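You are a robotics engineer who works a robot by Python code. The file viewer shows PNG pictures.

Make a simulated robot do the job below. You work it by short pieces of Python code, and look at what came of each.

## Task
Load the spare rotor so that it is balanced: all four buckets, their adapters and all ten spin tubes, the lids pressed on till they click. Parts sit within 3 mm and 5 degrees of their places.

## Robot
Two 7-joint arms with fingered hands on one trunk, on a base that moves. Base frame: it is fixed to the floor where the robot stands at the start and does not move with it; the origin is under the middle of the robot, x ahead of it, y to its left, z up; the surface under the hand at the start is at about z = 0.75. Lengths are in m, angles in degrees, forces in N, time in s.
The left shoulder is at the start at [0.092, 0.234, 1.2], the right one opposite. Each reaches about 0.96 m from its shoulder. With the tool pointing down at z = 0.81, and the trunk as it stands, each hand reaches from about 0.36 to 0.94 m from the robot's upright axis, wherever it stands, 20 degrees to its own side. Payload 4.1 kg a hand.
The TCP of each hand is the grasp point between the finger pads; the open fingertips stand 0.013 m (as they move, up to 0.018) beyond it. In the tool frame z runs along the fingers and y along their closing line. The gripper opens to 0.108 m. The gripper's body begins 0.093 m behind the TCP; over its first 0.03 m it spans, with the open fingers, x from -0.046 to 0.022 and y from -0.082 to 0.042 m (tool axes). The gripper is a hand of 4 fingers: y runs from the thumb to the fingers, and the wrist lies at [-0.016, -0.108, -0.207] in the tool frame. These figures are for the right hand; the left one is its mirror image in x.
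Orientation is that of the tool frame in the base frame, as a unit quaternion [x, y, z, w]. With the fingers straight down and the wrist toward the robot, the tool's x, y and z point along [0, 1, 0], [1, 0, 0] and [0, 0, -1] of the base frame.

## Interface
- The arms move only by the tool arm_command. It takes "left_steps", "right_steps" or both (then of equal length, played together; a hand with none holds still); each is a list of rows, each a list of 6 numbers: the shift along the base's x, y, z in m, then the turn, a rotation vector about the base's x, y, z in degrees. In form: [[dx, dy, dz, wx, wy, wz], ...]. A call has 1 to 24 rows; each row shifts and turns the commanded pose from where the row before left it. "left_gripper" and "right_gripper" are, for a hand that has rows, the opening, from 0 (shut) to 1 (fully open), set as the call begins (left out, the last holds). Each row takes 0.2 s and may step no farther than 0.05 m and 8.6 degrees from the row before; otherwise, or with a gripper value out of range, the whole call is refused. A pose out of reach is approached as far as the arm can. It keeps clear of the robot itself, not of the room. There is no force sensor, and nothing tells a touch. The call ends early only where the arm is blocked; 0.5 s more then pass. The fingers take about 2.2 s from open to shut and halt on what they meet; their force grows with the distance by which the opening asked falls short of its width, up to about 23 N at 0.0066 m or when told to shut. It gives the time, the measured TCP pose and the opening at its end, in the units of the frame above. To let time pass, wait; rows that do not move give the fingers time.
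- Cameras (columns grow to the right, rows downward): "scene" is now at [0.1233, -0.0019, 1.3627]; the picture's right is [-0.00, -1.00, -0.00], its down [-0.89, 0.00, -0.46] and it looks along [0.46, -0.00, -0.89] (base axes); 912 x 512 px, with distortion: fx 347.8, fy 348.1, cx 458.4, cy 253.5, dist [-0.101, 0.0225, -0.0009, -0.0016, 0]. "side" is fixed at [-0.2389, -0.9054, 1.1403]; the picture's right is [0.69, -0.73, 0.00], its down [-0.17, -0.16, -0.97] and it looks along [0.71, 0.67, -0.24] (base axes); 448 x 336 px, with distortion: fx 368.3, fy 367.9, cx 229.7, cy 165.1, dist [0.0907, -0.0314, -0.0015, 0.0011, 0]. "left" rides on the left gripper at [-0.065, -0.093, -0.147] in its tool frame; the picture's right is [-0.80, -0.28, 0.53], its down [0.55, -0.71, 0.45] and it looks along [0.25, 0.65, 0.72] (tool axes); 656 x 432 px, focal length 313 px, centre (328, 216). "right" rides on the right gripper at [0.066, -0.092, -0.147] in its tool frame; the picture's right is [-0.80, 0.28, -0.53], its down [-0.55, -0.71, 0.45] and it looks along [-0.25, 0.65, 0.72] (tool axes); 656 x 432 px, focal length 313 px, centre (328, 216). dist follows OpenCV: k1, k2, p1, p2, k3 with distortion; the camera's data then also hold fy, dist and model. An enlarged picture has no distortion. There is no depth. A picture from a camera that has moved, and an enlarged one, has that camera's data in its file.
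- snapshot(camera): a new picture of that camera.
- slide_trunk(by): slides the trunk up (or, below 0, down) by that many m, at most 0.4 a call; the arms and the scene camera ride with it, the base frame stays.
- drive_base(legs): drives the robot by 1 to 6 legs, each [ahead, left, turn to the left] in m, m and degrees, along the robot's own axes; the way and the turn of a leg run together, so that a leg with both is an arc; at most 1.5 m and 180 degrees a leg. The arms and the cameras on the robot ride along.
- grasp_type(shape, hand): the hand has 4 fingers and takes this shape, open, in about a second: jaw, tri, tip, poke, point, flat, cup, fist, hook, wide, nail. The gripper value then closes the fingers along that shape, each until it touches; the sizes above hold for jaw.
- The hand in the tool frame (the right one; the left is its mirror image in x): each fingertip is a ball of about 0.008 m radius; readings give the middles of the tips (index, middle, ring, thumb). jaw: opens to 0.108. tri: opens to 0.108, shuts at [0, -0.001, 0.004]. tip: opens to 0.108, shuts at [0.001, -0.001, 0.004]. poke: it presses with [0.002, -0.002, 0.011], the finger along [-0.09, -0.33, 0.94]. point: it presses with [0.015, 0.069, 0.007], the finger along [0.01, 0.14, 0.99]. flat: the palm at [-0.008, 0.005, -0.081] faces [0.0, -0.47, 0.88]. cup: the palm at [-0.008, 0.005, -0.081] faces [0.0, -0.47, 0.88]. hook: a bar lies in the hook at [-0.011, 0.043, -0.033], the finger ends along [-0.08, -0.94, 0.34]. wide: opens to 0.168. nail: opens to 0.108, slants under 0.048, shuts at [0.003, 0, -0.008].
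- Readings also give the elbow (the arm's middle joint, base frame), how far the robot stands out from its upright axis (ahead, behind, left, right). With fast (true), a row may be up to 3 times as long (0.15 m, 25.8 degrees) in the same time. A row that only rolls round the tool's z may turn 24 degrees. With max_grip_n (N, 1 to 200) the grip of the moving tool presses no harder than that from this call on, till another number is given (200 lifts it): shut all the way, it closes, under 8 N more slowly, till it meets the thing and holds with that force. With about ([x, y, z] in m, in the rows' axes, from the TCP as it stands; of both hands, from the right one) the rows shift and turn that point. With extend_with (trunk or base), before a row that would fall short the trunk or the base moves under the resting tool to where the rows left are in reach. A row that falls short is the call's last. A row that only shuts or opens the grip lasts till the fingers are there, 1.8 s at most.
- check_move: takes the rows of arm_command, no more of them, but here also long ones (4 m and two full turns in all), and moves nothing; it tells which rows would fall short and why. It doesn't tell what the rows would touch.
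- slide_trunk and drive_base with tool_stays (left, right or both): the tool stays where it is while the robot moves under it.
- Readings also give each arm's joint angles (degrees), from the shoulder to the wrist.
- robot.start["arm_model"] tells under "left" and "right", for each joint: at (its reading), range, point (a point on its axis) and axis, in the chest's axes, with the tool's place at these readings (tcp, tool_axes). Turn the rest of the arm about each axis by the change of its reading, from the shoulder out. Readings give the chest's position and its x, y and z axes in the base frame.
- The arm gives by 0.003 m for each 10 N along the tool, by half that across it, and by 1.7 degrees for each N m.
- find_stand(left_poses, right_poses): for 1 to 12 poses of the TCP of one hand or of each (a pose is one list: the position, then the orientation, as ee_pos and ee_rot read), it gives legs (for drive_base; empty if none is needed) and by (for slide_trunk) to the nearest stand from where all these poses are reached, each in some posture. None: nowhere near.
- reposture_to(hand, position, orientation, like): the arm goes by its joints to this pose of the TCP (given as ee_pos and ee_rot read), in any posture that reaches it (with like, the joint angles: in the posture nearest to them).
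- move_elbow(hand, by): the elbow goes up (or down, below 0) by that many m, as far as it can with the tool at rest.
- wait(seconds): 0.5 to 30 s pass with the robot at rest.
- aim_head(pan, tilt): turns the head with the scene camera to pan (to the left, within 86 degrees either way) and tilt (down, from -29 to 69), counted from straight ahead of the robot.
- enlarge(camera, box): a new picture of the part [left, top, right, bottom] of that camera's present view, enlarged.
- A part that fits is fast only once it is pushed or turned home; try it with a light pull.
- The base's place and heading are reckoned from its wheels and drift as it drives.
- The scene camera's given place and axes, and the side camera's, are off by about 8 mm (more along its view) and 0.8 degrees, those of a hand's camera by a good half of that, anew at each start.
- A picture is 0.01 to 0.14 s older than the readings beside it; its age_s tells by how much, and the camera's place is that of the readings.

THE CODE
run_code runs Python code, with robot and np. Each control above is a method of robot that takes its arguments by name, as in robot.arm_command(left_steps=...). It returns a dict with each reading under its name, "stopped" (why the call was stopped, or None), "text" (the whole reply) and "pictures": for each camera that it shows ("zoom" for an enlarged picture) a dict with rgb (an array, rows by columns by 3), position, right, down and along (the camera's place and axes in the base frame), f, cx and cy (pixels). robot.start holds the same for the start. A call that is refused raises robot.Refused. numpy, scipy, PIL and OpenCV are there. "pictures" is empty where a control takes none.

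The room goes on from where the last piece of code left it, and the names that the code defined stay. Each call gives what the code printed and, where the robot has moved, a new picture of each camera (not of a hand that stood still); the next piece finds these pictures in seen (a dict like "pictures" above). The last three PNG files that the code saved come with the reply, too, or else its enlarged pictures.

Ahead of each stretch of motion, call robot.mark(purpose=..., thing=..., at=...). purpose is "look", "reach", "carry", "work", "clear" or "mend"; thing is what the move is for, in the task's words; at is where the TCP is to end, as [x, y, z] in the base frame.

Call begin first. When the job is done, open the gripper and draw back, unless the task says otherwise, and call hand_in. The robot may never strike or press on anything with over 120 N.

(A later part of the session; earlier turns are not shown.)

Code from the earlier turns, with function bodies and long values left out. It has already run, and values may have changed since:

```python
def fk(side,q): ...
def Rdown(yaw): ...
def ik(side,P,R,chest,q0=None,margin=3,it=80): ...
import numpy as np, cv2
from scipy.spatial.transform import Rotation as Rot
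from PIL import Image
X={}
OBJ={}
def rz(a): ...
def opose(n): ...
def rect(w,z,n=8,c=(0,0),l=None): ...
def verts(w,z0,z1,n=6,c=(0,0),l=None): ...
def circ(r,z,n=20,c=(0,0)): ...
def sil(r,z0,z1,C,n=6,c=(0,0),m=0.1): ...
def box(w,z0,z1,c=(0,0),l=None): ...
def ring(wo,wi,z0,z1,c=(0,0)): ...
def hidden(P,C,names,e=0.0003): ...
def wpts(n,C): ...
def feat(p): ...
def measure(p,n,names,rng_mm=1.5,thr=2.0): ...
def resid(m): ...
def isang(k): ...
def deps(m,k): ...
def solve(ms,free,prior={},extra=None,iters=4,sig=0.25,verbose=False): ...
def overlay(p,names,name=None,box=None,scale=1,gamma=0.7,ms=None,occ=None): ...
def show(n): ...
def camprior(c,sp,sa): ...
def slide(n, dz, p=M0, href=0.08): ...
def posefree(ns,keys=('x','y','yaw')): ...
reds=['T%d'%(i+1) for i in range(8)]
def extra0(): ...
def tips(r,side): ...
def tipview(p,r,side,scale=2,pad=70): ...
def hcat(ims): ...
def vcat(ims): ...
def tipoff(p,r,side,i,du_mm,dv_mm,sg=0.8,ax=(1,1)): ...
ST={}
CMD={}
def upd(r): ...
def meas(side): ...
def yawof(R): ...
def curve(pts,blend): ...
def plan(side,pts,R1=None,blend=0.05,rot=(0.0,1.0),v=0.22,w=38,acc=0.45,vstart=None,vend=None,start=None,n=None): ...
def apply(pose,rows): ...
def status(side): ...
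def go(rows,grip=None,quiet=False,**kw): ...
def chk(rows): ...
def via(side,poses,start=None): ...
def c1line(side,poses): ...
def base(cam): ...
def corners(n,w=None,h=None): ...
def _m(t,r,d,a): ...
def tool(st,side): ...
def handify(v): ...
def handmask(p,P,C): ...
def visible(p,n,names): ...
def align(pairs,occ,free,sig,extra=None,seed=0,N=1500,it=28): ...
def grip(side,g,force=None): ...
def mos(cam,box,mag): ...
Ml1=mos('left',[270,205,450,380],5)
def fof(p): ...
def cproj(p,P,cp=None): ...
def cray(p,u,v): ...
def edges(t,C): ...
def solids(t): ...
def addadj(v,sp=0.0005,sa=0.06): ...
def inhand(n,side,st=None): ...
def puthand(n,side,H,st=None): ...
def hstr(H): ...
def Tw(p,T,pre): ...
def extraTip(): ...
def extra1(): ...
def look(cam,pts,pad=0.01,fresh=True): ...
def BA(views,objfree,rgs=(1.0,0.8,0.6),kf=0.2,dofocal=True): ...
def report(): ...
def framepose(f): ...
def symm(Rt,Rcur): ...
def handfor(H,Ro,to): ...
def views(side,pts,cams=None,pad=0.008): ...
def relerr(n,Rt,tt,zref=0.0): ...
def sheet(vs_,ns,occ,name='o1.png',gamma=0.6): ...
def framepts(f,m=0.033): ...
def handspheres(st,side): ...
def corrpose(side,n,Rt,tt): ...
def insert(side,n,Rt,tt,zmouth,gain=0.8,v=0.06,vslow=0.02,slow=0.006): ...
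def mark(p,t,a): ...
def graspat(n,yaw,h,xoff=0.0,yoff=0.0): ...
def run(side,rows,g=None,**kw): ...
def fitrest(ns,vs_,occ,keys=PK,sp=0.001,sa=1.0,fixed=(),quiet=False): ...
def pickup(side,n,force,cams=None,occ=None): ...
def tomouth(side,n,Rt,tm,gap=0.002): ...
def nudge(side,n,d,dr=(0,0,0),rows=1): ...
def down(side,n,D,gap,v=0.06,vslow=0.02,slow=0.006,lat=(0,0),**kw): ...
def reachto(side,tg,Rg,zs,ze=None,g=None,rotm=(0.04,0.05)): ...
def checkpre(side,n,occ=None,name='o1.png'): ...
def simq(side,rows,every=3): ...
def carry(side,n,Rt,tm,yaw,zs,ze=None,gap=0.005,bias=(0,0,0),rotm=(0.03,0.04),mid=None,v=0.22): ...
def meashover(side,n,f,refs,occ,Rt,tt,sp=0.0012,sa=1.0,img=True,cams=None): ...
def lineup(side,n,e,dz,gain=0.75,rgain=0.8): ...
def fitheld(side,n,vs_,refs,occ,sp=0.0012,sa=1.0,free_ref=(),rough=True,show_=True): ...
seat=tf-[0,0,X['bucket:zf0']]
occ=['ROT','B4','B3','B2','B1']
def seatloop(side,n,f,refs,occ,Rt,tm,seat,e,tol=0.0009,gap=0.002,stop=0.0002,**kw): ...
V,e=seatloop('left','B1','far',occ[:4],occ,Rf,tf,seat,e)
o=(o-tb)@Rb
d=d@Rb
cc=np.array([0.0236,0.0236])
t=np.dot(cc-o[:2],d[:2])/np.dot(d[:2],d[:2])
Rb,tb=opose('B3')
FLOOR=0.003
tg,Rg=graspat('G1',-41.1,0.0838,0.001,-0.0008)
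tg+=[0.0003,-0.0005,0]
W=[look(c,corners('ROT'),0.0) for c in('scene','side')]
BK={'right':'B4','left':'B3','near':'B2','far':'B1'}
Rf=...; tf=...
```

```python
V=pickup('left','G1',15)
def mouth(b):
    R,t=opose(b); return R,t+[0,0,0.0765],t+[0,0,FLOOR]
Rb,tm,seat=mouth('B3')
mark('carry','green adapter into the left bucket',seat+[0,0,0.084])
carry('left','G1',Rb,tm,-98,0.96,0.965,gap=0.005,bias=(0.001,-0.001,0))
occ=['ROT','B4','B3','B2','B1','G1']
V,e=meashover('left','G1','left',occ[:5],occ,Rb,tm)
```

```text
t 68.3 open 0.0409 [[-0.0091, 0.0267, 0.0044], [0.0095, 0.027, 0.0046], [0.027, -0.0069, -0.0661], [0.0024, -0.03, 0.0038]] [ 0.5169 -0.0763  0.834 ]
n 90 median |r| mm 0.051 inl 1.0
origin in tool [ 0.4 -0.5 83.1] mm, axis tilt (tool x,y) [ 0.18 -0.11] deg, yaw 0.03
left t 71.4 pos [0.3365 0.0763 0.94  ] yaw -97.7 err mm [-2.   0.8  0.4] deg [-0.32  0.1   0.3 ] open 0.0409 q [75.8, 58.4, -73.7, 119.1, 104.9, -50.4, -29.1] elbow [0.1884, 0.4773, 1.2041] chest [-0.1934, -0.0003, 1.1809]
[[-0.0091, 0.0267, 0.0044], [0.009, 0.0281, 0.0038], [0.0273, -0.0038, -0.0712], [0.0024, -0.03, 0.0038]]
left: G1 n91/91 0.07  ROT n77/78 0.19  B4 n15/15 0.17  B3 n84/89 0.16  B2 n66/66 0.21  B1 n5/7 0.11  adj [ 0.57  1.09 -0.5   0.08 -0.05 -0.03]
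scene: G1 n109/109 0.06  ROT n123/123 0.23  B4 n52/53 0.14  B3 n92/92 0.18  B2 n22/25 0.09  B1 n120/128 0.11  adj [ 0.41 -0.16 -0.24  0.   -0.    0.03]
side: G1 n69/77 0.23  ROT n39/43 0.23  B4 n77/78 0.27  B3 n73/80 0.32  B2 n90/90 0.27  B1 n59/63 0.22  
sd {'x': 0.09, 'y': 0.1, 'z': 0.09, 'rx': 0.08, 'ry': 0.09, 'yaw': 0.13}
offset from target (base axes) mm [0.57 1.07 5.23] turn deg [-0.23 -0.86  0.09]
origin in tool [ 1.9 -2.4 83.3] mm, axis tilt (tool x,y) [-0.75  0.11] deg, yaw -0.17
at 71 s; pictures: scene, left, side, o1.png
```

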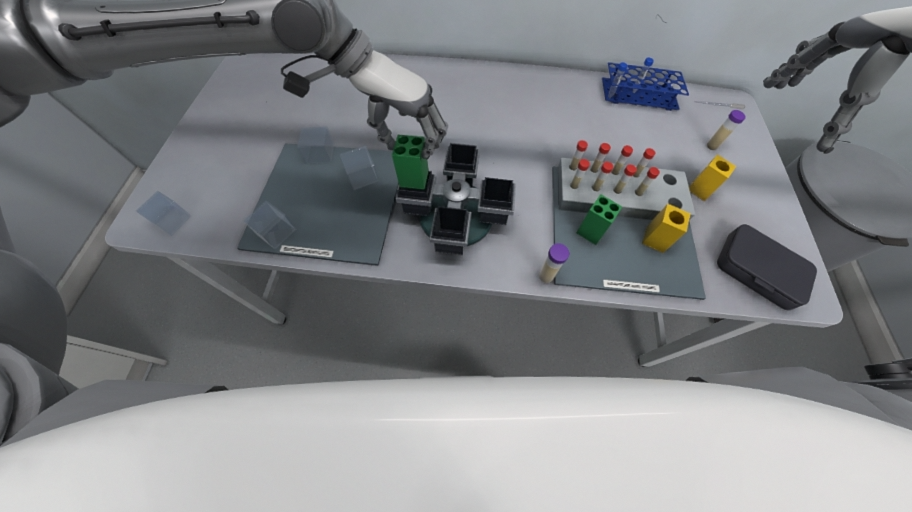

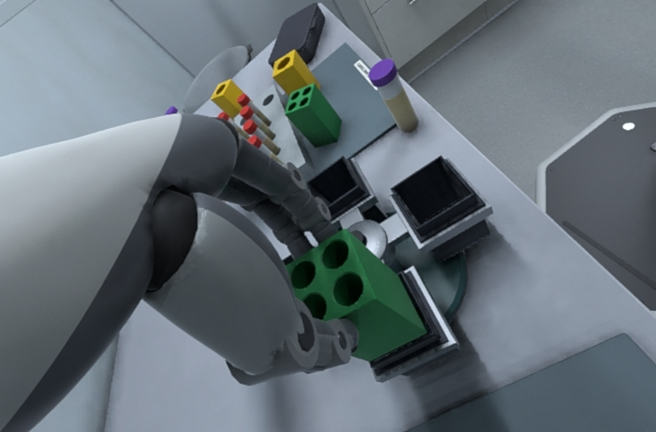

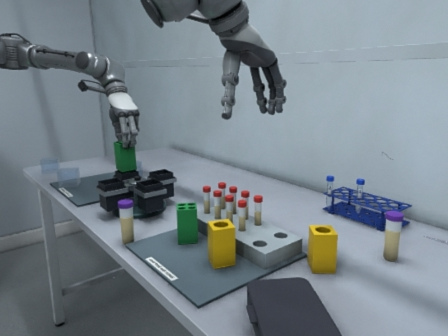

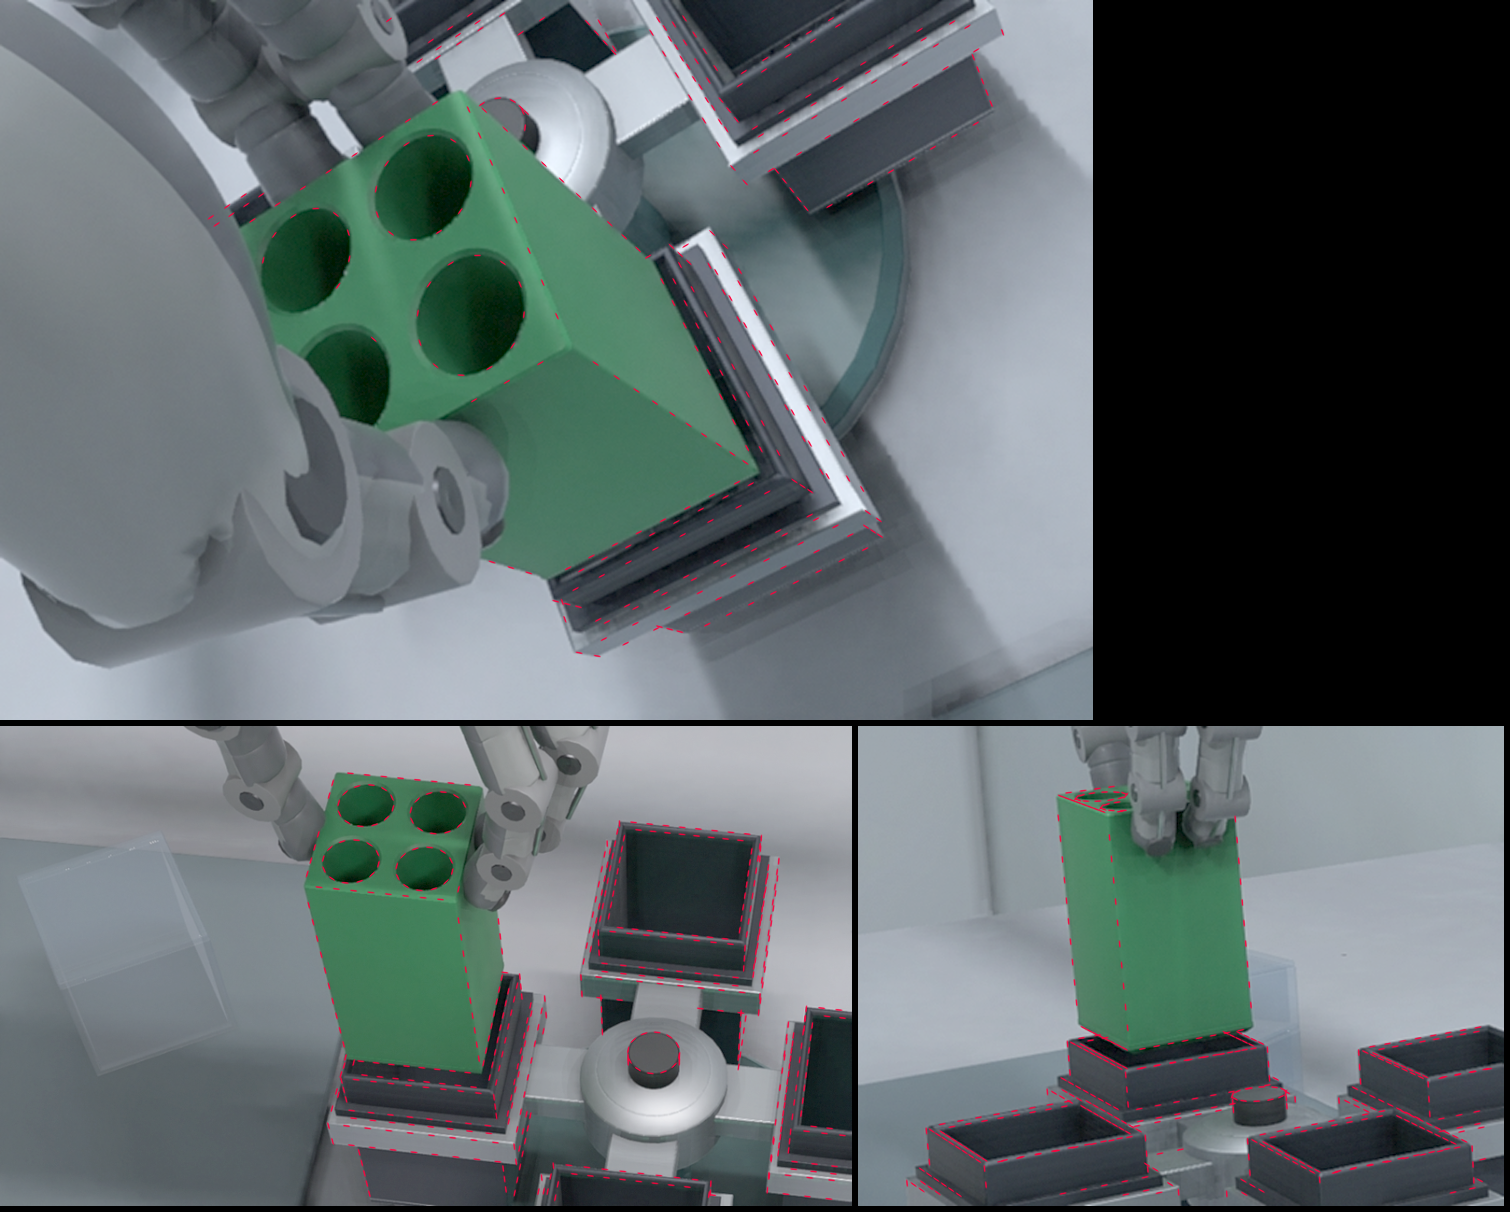

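```python
V,e=seatloop('left','G1','left',occ[:5],occ,Rb,tm,seat,e,tol=0.0008,stop=0.0015)
```

```text
left t 72.3 pos [0.337  0.0754 0.9375] yaw -97.7 err mm [-2.1  1.   1.1] deg [-0.01 -0.16  0.37] open 0.0409 q [75.9, 57.6, -73.9, 118.3, 105.1, -51.0, -29.0] elbow [0.1966, 0.4732, 1.1981] chest [-0.1935, -0.0002, 1.1809]
dq [ 0.1 -0.8 -0.2 -0.8  0.2 -0.6  0.1]
left: G1 n89/88 0.06  ROT n76/77 0.16  B4 n9/9 0.16  B3 n86/90 0.14  B2 n61/61 0.18  B1 n3/6 0.22  adj [ 1.23  0.88 -0.83  0.05  0.07 -0.04]
scene: G1 n109/109 0.07  ROT n123/123 0.22  B4 n50/51 0.14  B3 n91/91 0.17  B2 n22/25 0.12  B1 n121/128 0.10  adj [ 0.62 -0.25 -0.4   0.02  0.    0.04]
side: G1 n69/76 0.17  ROT n46/50 0.23  B4 n83/86 0.35  B3 n68/73 0.30  B2 n97/98 0.22  B1 n60/63 0.21  
sd {'x': 0.1, 'y': 0.1, 'z': 0.08, 'rx': 0.08, 'ry': 0.09, 'yaw': 0.13}
offset from target (base axes) mm [0.84 0.43 2.08] turn deg [ 0.29 -0.33  0.08]
origin in tool [ 2.4 -2.  83.9] mm, axis tilt (tool x,y) [-0.65  0.12] deg, yaw -0.18
left t 73.0 pos [0.337  0.0758 0.9374] yaw -97.7 err mm [-2.   1.3  1.1] deg [-0.35 -0.39  0.44] open 0.0409 q [75.6, 57.7, -73.7, 118.2, 105.4, -50.8, -29.4] elbow [0.194, 0.4765, 1.1994] chest [-0.1935, -0.0002, 1.1809]
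dq [-0.3  0.1  0.2 -0.1  0.3  0.2 -0.4]
left: G1 n90/90 0.05  ROT n72/74 0.17  B4 n8/8 0.19  B3 n83/90 0.15  B2 n59/59 0.20  adj [ 1.16  0.55 -0.7   0.12  0.05 -0.05]
scene: G1 n107/107 0.06  ROT n124/124 0.23  B4 n52/53 0.14  B3 n91/91 0.18  B2 n22/25 0.11  B1 n120/128 0.09  adj [ 0.3  -0.13 -0.18  0.02 -0.    0.03]
side: G1 n67/76 0.17  ROT n46/50 0.23  B4 n82/86 0.33  B3 n68/73 0.30  B2 n98/98 0.23  B1 n59/63 0.21  
sd {'x': 0.09, 'y': 0.1, 'z': 0.09, 'rx': 0.08, 'ry': 0.09, 'yaw': 0.13}
offset from target (base axes) mm [ 0.73 -0.08  1.93] turn deg [-0.19 -0.27  0.07]
origin in tool [ 2.3 -1.9 83.9] mm, axis tilt (tool x,y) [-0.62  0.22] deg, yaw -0.19
left t 75.5 pos [0.3375 0.0747 0.8633] yaw -97.7 err mm [-1.5  0.2  0.9] deg [-0.21 -0.05  0.44] open 0.0404 q [69.4, 54.2, -77.0, 115.3, 98.6, -47.1, -31.5] elbow [0.1945, 0.4672, 1.1517] chest [-0.1937, -0.0003, 1.181]
[[-0.0091, 0.0267, 0.0044], [0.0085, 0.0267, 0.004], [0.0273, -0.0038, -0.0712], [0.0024, -0.03, 0.0038]]
left: G1 n54/54 0.04  ROT n44/47 0.15  B3 n77/79 0.11  B2 n10/10 0.17  B1 n3/16 0.52  adj [ 0.81  0.63 -0.69  0.01 -0.03  0.  ]
scene: G1 n73/73 0.05  ROT n130/136 0.19  B4 n62/64 0.14  B3 n79/81 0.20  B2 n60/68 0.09  B1 n98/109 0.11  adj [ 0.06 -0.13  0.44  0.02  0.02  0.02]
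side: G1 n32/33 0.34  ROT n104/111 0.25  B4 n118/121 0.24  B3 n61/67 0.34  B2 n120/123 0.22  B1 n59/64 0.25  
sd {'x': 0.36, 'y': 0.4, 'z': 0.11, 'rx': 0.27, 'ry': 0.25, 'yaw': 0.19}
offset from target (base axes) mm [ 0.13 -0.51  1.61] turn deg [0.24 0.47 0.06]
origin in tool [ 1.7 -2.3 83.7] mm, axis tilt (tool x,y) [-0.17  0.45] deg, yaw -0.20
at 75 s; pictures: scene, left, side, o1.png
```

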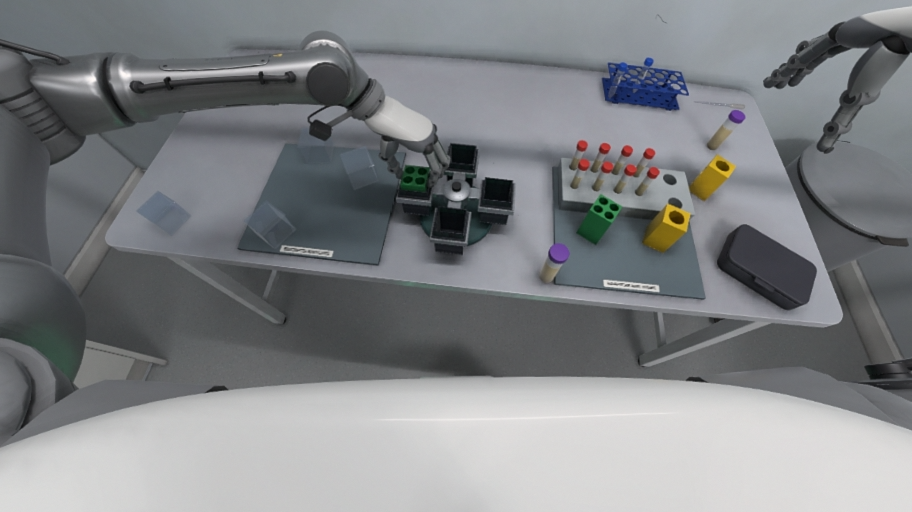

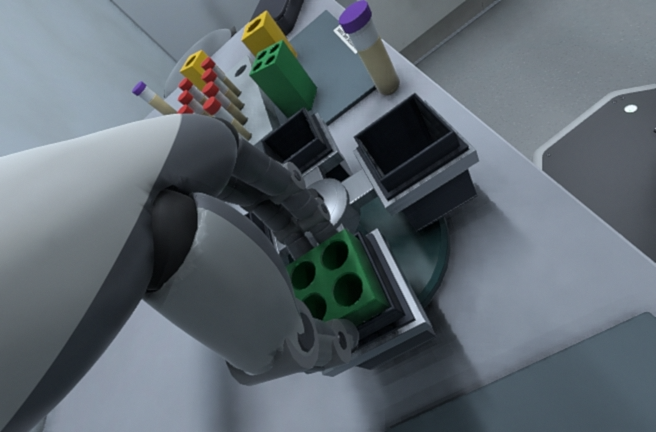

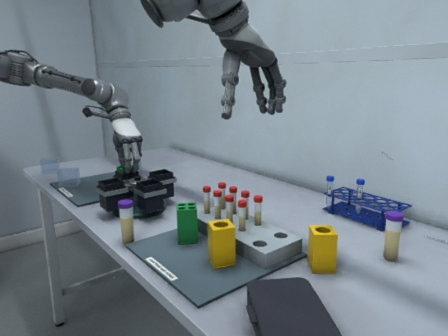

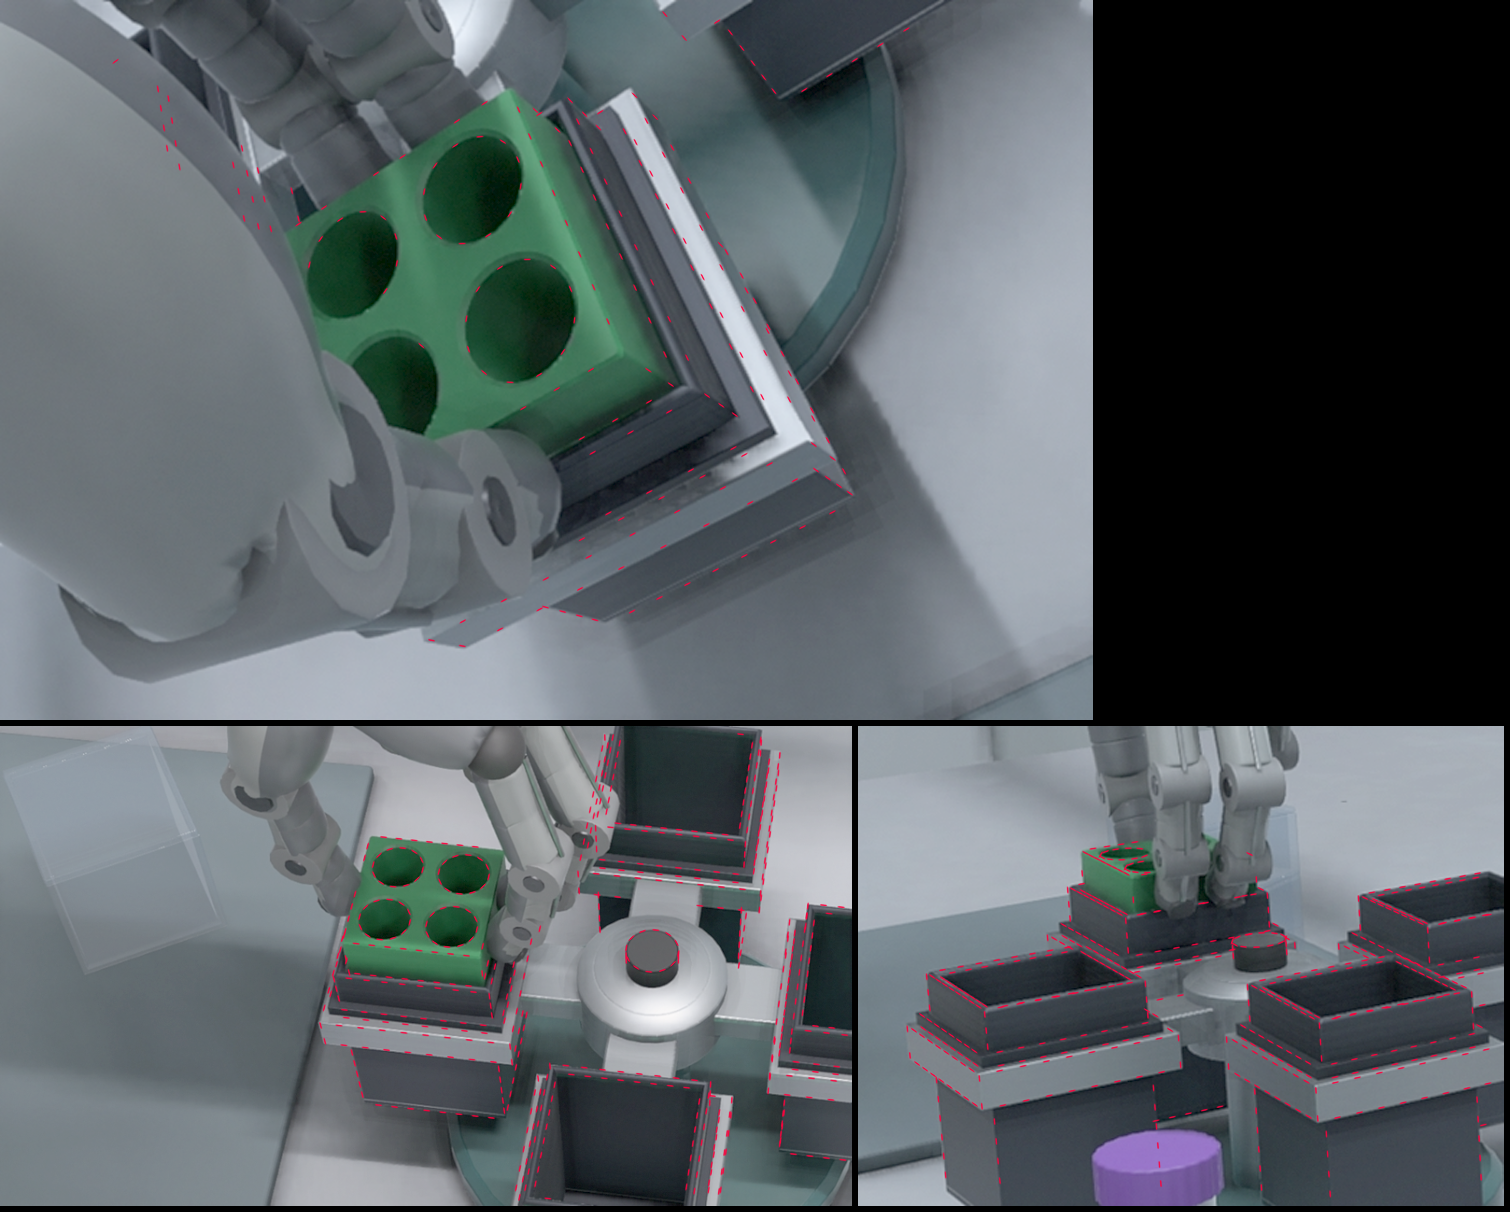

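```python
park=np.array([0.42,0.25,0.975])
mark('clear','green adapter in the left bucket',park)
grip('left',0.06/0.108)
p0=CMD['left'][0]
run('left',plan('left',[[p0[0],p0[1],0.925],park],Rdown(-75),blend=[(0.04,0.06)],rot=('m',0.03,0.0),vstart=(0.1,0.01)))
g2=opose('G2')[1]; ch=np.array(ST['chest position'])
for q0 in ([60,60,-75,130,70,-45,10],[50,75,-70,130,60,-40,20],[40,90,-65,130,60,-30,30]):
    q,e,el=ik('right',[g2[0],g2[1],0.95],Rdown(52),ch,q0); print(q.round(1),round(e,4),el)
    for P,yw in [((g2[0],g2[1],0.842),52),((g2[0],g2[1],0.96),52),((0.316,-0.076,0.96),82),((0.316,-0.076,0.862),82),((0.262,-0.409,0.9),62),((0.262,-0.409,0.842),62),((0.26,-0.2,0.96),72),((0.25,0.011,0.96),82)]:
        q,e,el=ik('right',P,Rdown(yw),ch,q); print('    ',P,q.round(0),round(e,4),el)
```

```text
t 76.9 open 0.0599 [[-0.0098, 0.0379, 0.0042], [0.0094, 0.0375, 0.0041], [0.0267, -0.0077, -0.0614], [0.004, -0.0378, 0.0032]] [0.3375 0.0747 0.863 ]
left t 79.5 pos [0.4212 0.2487 0.9783] yaw -74.8 err mm [ 1.2 -1.3  3.3] deg [-0.33 -0.16  0.17] open 0.06 q [72.8, 73.6, -69.0, 107.5, 113.4, -53.1, -33.1] elbow [0.1214, 0.542, 1.2288] chest [-0.1928, -0.0008, 1.1814]
[ 54.4  94.2 -67.3 140.9  75.1 -36.8  14.7] 0.0 [-0.0092 -0.6029  1.2458]
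     (np.float64(0.2819944275221859), np.float64(-0.2752988693038016), 0.842) [ 42.  85. -72. 134.  53. -31.  21.] 0.0 [ 0.009  -0.6014  1.1762]
     (np.float64(0.2819944275221859), np.float64(-0.2752988693038016), 0.96) [ 52.  94. -62. 141.  78. -39.  14.] 0.0002 [-0.0122 -0.6039  1.2438]
     (0.316, -0.076, 0.96) [ 67.  60. -64. 129.  86. -54.  -1.] 0.0 [ 0.1721 -0.4973  1.1664]
     (0.316, -0.076, 0.862) [ 58.  56. -70. 125.  74. -48.  -3.] 0.0 [ 0.1653 -0.4915  1.1072]
     (0.262, -0.409, 0.9) [ 44. 103. -63. 125. 118. -35. -45.] 0.0 [-0.0608 -0.6089  1.2696]
     (0.262, -0.409, 0.842) [ 40.  98. -67. 123. 112. -30. -45.] 0.0 [-0.0434 -0.6116  1.2381]
     (0.26, -0.2, 0.96) [ 30.  65. -22. 141.  85. -73.  -3.] 0.0002 [ 0.0409 -0.5651  1.0591]
     (0.25, 0.011, 0.96) [ 44.  27. -38. 136.  65. -93.   9.] 0.0001 [ 0.1707 -0.359   0.958 ]
[ 53.1  94.  -65.7 140.8  75.2 -37.3  14.5] 0.0 [-0.0096 -0.6033  1.2433]
     (np.float64(0.2819944275221859), np.float64(-0.2752988693038016), 0.842) [ 41.  85. -71. 134.  54. -32.  20.] 0.0 [ 0.0076 -0.6017  1.1733]
     (np.float64(0.2819944275221859), np.float64(-0.2752988693038016), 0.96) [ 52.  94. -62. 141.  78. -39.  14.] 0.0002 [-0.0122 -0.6039  1.2438]
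     (0.316, -0.076, 0.96) [ 67.  60. -64. 129.  86. -54.  -1.] 0.0 [ 0.1721 -0.4973  1.1663]
     (0.316, -0.076, 0.862) [ 58.  56. -70. 125.  74. -48.  -3.] 0.0 [ 0.1653 -0.4915  1.1071]
     (0.262, -0.409, 0.9) [ 44. 103. -63. 125. 118. -35. -45.] 0.0 [-0.0608 -0.6089  1.2696]
     (0.262, -0.409, 0.842) [ 40.  98. -67. 123. 112. -30. -45.] 0.0 [-0.0434 -0.6116  1.2381]
     (0.26, -0.2, 0.96) [ 30.  65. -22. 141.  85. -73.  -3.] 0.0002 [ 0.0409 -0.5651  1.0591]
     (0.25, 0.011, 0.96) [ 44.  27. -38. 136.  65. -93.   9.] 0.0001 [ 0.1707 -0.359   0.958 ]
[ 52.6  93.9 -65.  140.8  75.3 -37.5  14.4] 0.0 [-0.0098 -0.6035  1.2422]
     (np.float64(0.2819944275221859), np.float64(-0.2752988693038016), 0.842) [ 41.  85. -70. 134.  54. -32.  20.] 0.0 [ 0.007  -0.6019  1.172 ]
     (np.float64(0.2819944275221859), np.float64(-0.2752988693038016), 0.96) [ 52.  94. -62. 141.  78. -39.  14.] 0.0002 [-0.0122 -0.604   1.2437]
     (0.316, -0.076, 0.96) [ 67.  60. -64. 129.  86. -54.  -1.] 0.0 [ 0.1721 -0.4973  1.1663]
     (0.316, -0.076, 0.862) [ 58.  56. -70. 125.  74. -48.  -3.] 0.0 [ 0.1653 -0.4915  1.1071]
     (0.262, -0.409, 0.9) [ 44. 103. -63. 125. 118. -35. -45.] 0.0 [-0.0608 -0.6089  1.2696]
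     (0.262, -0.409, 0.842) [ 40.  98. -67. 123. 112. -30. -45.] 0.0 [-0.0434 -0.6116  1.2381]
     (0.26, -0.2, 0.96) [ 30.  65. -22. 141.  85. -73.  -3.] 0.0002 [ 0.0409 -0.5651  1.0591]
     (0.25, 0.011, 0.96) [ 44.  27. -38. 136.  65. -93.   9.] 0.0001 [ 0.1707 -0.359   0.958 ]
at 80 s; pictures: scene, left, side
```

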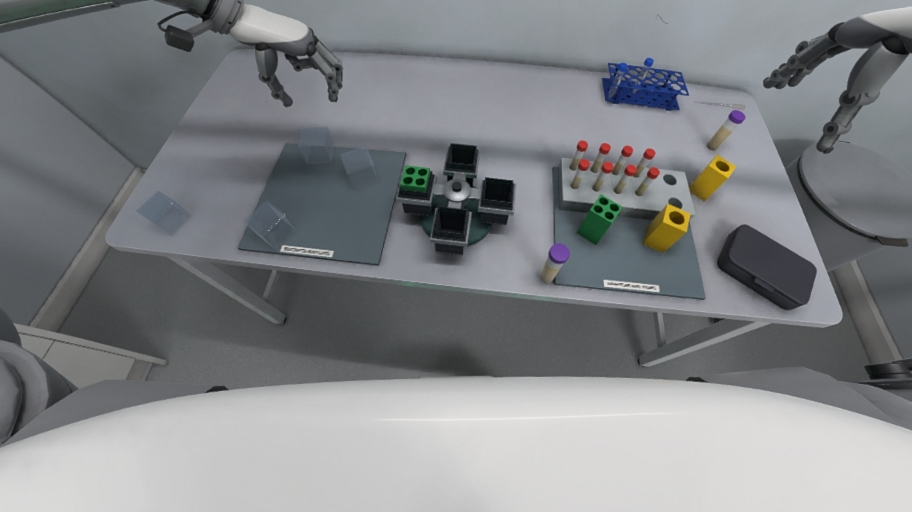

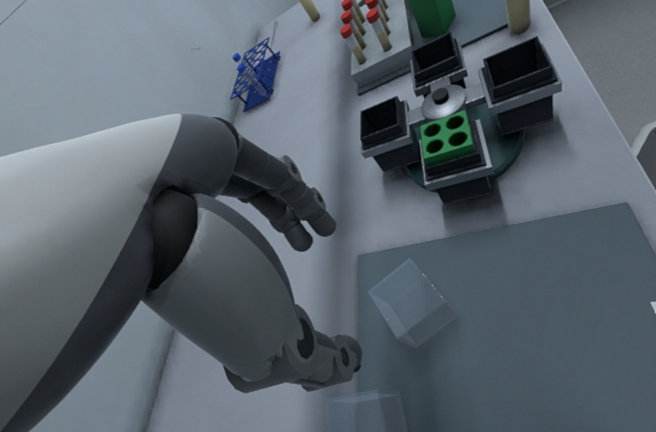

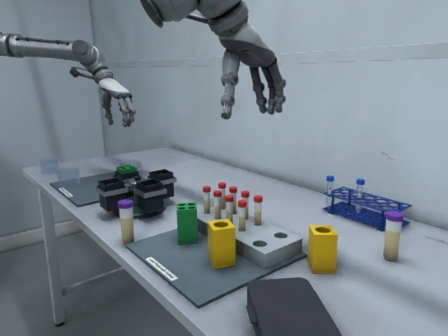

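```python
tg,Rg=graspat('G2',52,0.0838,-0.001,-0.0008)
top=np.array([tg[0],tg[1],0.925])
qg,e,el=ik('right',top,Rg,ch,[54,90,-72,138,70,-35,15]); print(qg.round(1),e,el)
q0=np.array(ST['right_joint angles'])
for u in np.linspace(0,1,7):
    p,R,pts,_=fk('right',q0+(qg-q0)*u); print(round(u,2),p+ch,R[:,2].round(2),pts[3]+ch)
W=[look(c,corners('ROT'),0.0) for c in('left','scene','side')]
X['G1.rx']=X['G1.ry']=0.; X['G1.z']=X['B3.z']+FLOOR; X['G1.x'],X['G1.y']=X['B3.x'],X['B3.y']
a=addadj(W[0],0.002,0.2); align([(W[0],n) for n in occ],occ,a,[0.002]*3+[0.2]*3)
fitrest(['G1','B3'],W,occ,keys=('x','y','z','yaw'),fixed=['ROT','B1','B2','B4']); print([round(X[k],4) for k in a]); relerr('G1',*mouth('B3')[::2])
overlay(W[0],occ,'o1.png',scale=2)
```

```text
[ 53.5  92.5 -71.4 140.1  68.8 -34.6  17.1] 1.5379104172259398e-06 [-0.0025 -0.6024  1.235 ]
0.0 [ 0.2745 -0.4624  1.0818] [ 0.  0. -1.] [-0.1088 -0.4622  1.4942]
0.17 [ 0.2662 -0.4736  1.0604] [ 0.03  0.02 -1.  ] [-0.1324 -0.5101  1.4542]
0.33 [ 0.2644 -0.4645  1.0293] [ 0.03  0.04 -1.  ] [-0.1388 -0.5508  1.4061]
0.5 [ 0.2684 -0.4359  0.9957] [ 0.02  0.06 -1.  ] [-0.1272 -0.5821  1.3551]
0.67 [ 0.2753 -0.391   0.9653] [ 0.    0.07 -1.  ] [-0.0987 -0.602   1.3065]
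0.83 [ 0.2809 -0.335   0.9414] [-0.01  0.05 -1.  ] [-0.0558 -0.6091  1.2652]
1.0 [ 0.2817 -0.2741  0.925 ] [ 0. -0. -1.] [-0.0025 -0.6024  1.235 ]
n 2166 median |r| mm 0.197 inl 0.75
G1 x=0.3384 y=0.0765 z=0.7787 rx=0.00 ry=0.00 yaw=-98.49
B3 x=0.3388 y=0.0767 z=0.7747 rx=0.00 ry=0.00 yaw=-8.02
[np.float64(-0.0003), np.float64(0.001), np.float64(0.0), np.float64(0.1095), np.float64(0.1719), np.float64(-0.047)]
offset from target (base axes) mm [-0.33 -0.16  1.  ] turn deg [ 0.    0.   -0.47]
at 80 s; pictures: o1.png
```

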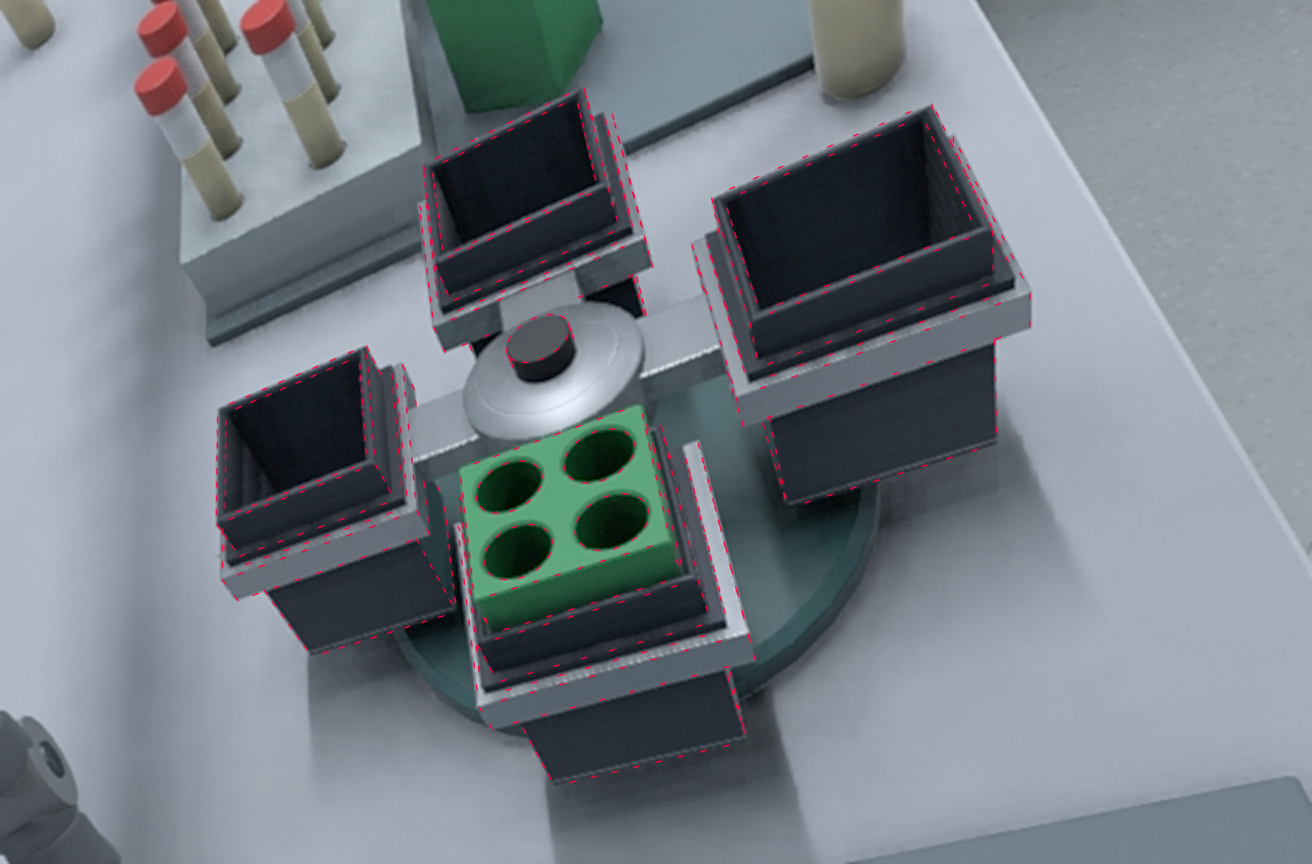

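```python
FLOOR=0.0038
mark('reach','green adapter (on the mat)',tg)
r=robot.grasp_type(shape='tri',hand='right'); upd(r)
r=robot.reposture_to(hand='right',position=top.tolist(),orientation=Rot.from_matrix(Rg).as_quat().tolist(),like=qg.tolist()); upd(r); print(r['stopped'])
CMD['right']=(top.copy(),Rg.copy()); status('right'); print(ST['right_fingertips'])
V=[look('right',np.vstack([corners('G2'),corners('T5'),corners('T1')]),0.01)]
a=addadj(V[0],0.001,0.1); oc=['G2','RACK']+reds; align([(V[0],n) for n in ['G2']+reds],oc,a,[0.0015]*3+[0.15]*3); print([round(X[k],4) for k in a])
overlay(V[0],oc,'o1.png',scale=2)
```

```text
None
right t 83.3 pos [ 0.2818 -0.2747  0.9245] yaw 51.9 err mm [ 0.1 -0.6 -0.5] deg [ 0.22 -0.07 -0.07] open 0.1053 q [50.1, 93.4, -67.9, 140.7, 68.5, -34.6, 17.0] elbow [-0.0078, -0.6042, 1.2331] chest [-0.1934, 0.0003, 1.1832]
[[0.0105, 0.0612, 0.0029], [-0.0095, 0.0617, 0.0041], [-0.0263, -0.0084, -0.0603], [-0.0075, -0.0603, 0.0018]]
[np.float64(0.0002), np.float64(-0.0002), np.float64(0.0003), np.float64(0.0143), np.float64(-0.0967), np.float64(0.142)]
at 83 s; pictures: scene, right, side, o1.png
```

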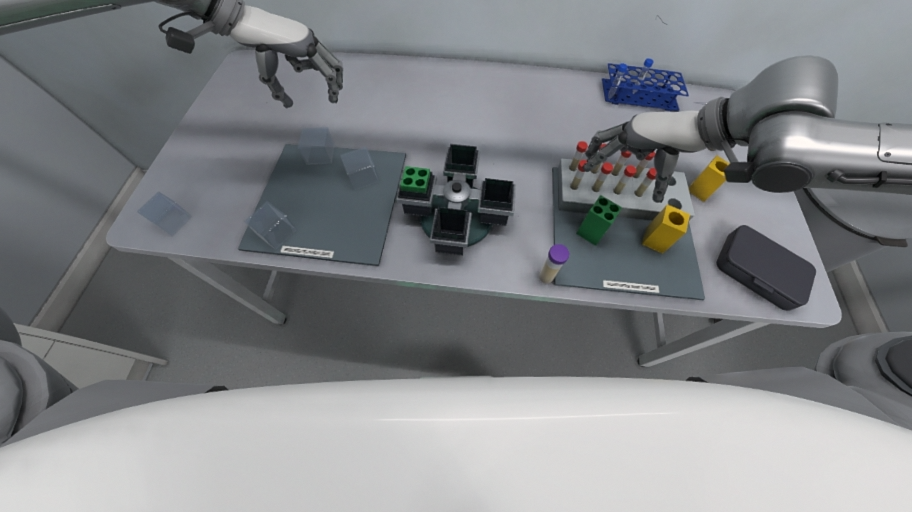

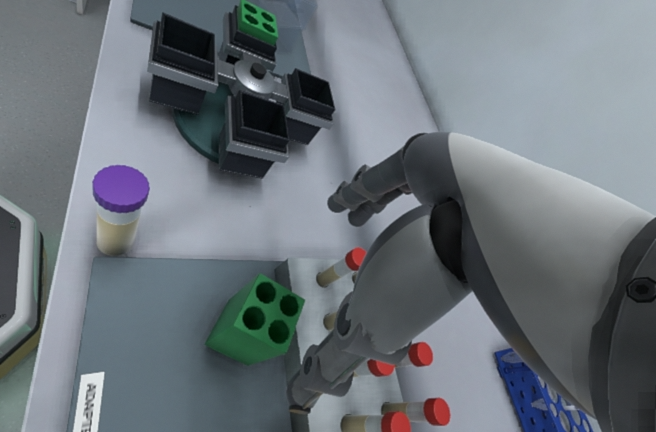

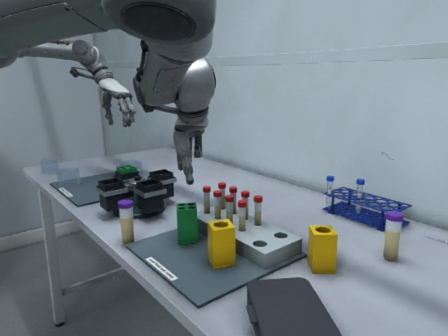

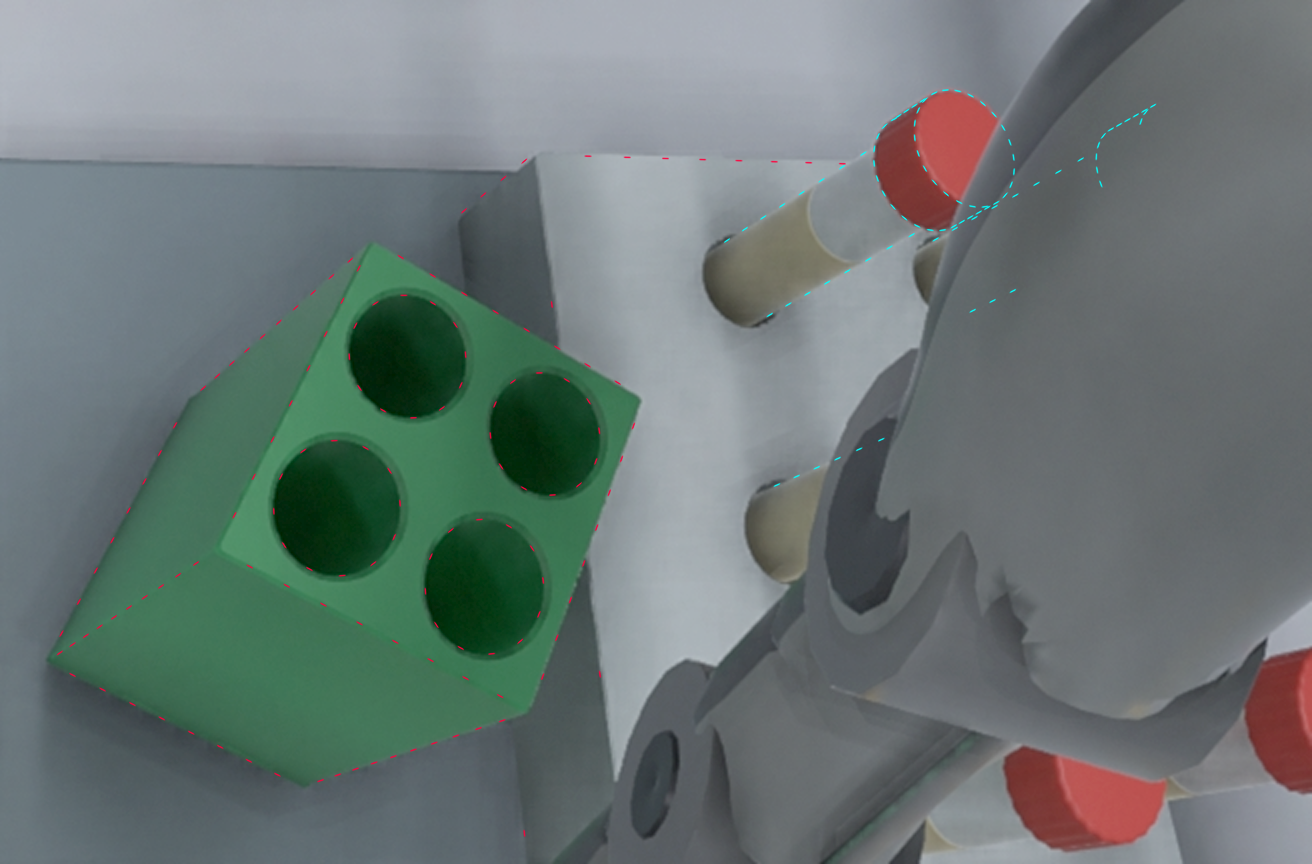

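```python
POLY=np.array([(0,120),(200,105),(243,138),(243,195),(267,229),(289,268),(299,300),(280,392),(215,375),(150,305),(0,432)],float)
POLYS={'left':(POLY-[328,216])/313.2,'right':(POLY*[-1,1]+[660,0]-[328,216])/313.2}
_handify0=handify
def handify(v):
    v=_handify0(v)
    if v['cam'] in POLYS: v['mask']=[POLYS[v['cam']]*v['f']+[v['cx'],v['cy']]]
    return v
run('right',plan('right',[tg],Rg,v=0.09,acc=0.25,vend=(0.06,0.015)),0.064/0.108)
V=checkpre('right','G2')
```

```text
right t 85.2 pos [ 0.2832 -0.2749  0.8413] yaw 51.9 err mm [ 1.5 -0.8 -0.2] deg [ 0.36 -0.   -0.07] open 0.0633 q [39.9, 86.0, -70.0, 134.8, 53.2, -31.2, 20.4] elbow [0.0036, -0.6018, 1.1747] chest [-0.1933, 0.0003, 1.1832]
adj [ 0.12 -0.15  1.49]
true in-hand origin in tool [ 0.6 -1.4 85.1] mm, axis tilt (tool x,y) [0.22 0.29] deg, yaw 0.02
at 85 s; pictures: scene, right, side, o1.png
```

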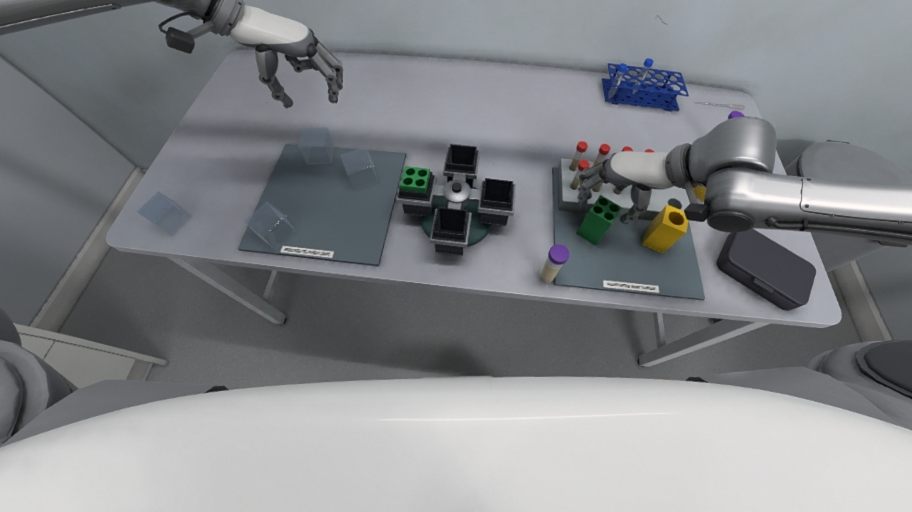

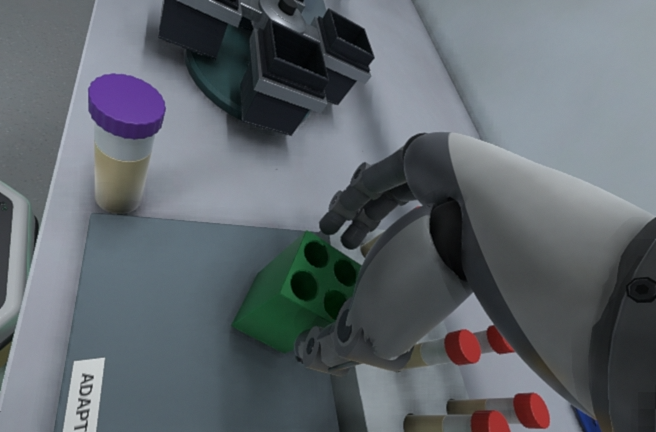

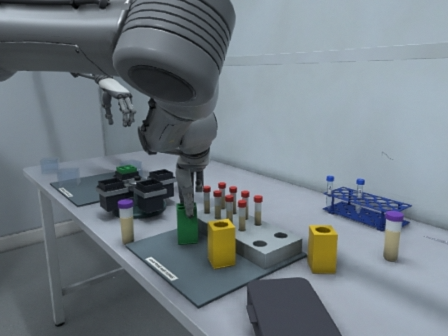

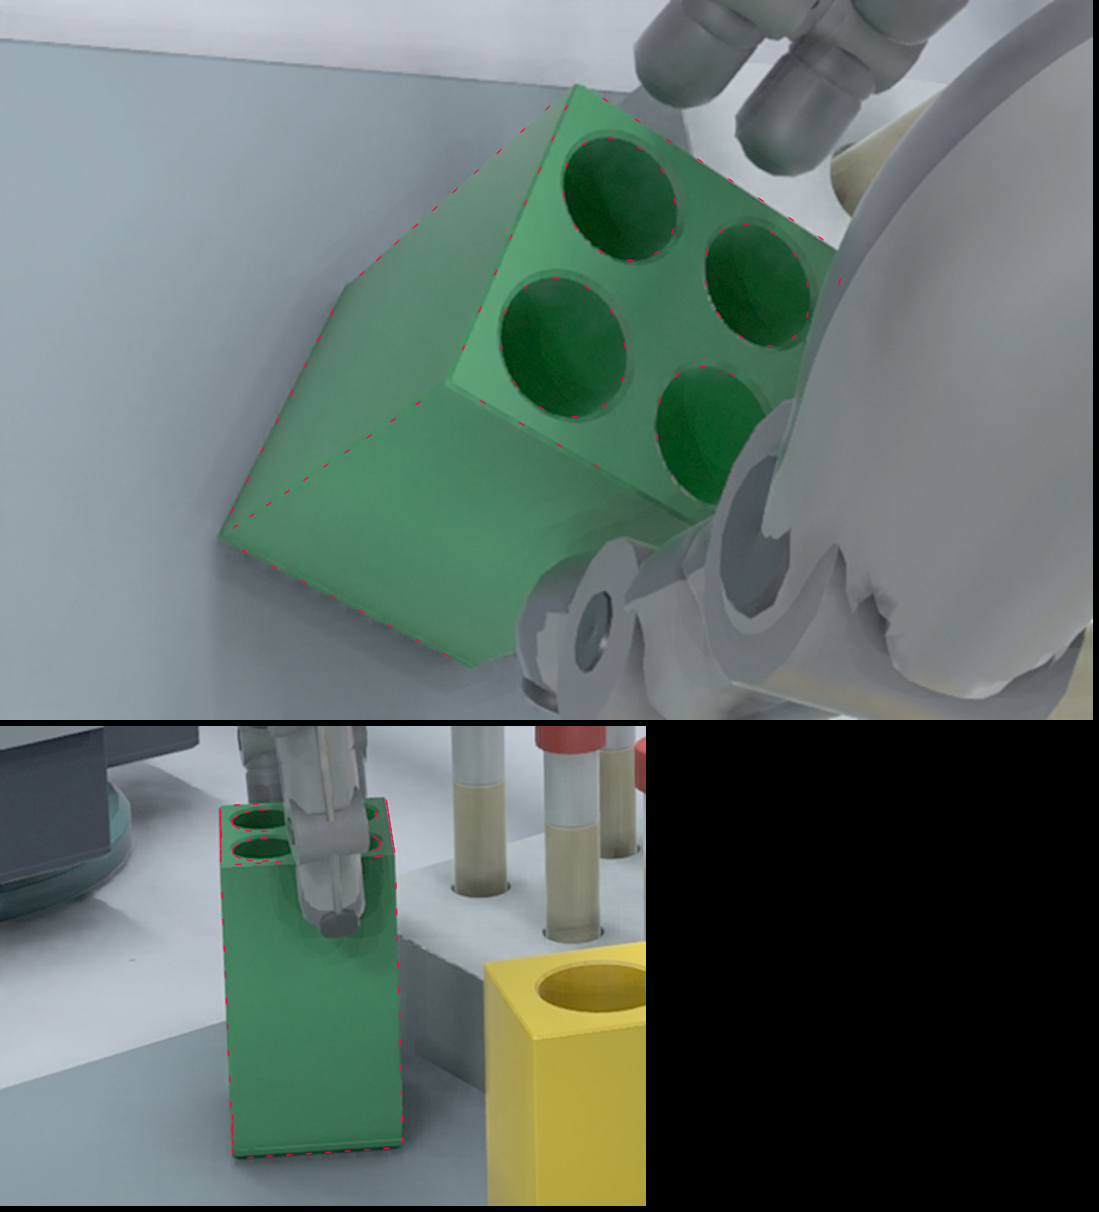

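```python
vc=look('scene',np.vstack([corners('G2'),tips(ST,'right')[[0,1,3]]]),0.01)
a=addadj(vc,0.0008,0.1); align([(vc,n) for n in ['G2','T5','Y1']],['G2','T5','Y1','RACK'],a[:3],[0.001]*3); print([round(X[k]*1e3,2) for k in a[:3]])
st=dict(ST); st['right_fingertips']=[ST['right_fingertips'][i] for i in (0,1,3)]
Image.fromarray(hcat([tipview(V[1],st,'right',4,40),tipview(vc,st,'right',2.5,50)])).save('o1.png')
Image.fromarray(tipview(V[0],st,'right',2,60)).save('o2.png')
print(ST['right_fingertips'])
```

```text
[np.float64(0.13), np.float64(0.21), np.float64(-0.1)]
[[0.0086, 0.0397, 0.0045], [-0.0093, 0.0391, 0.0033], [-0.0263, -0.0084, -0.0603], [-0.0033, -0.04, 0.0033]]
at 85 s; pictures: o1.png, o2.png
```

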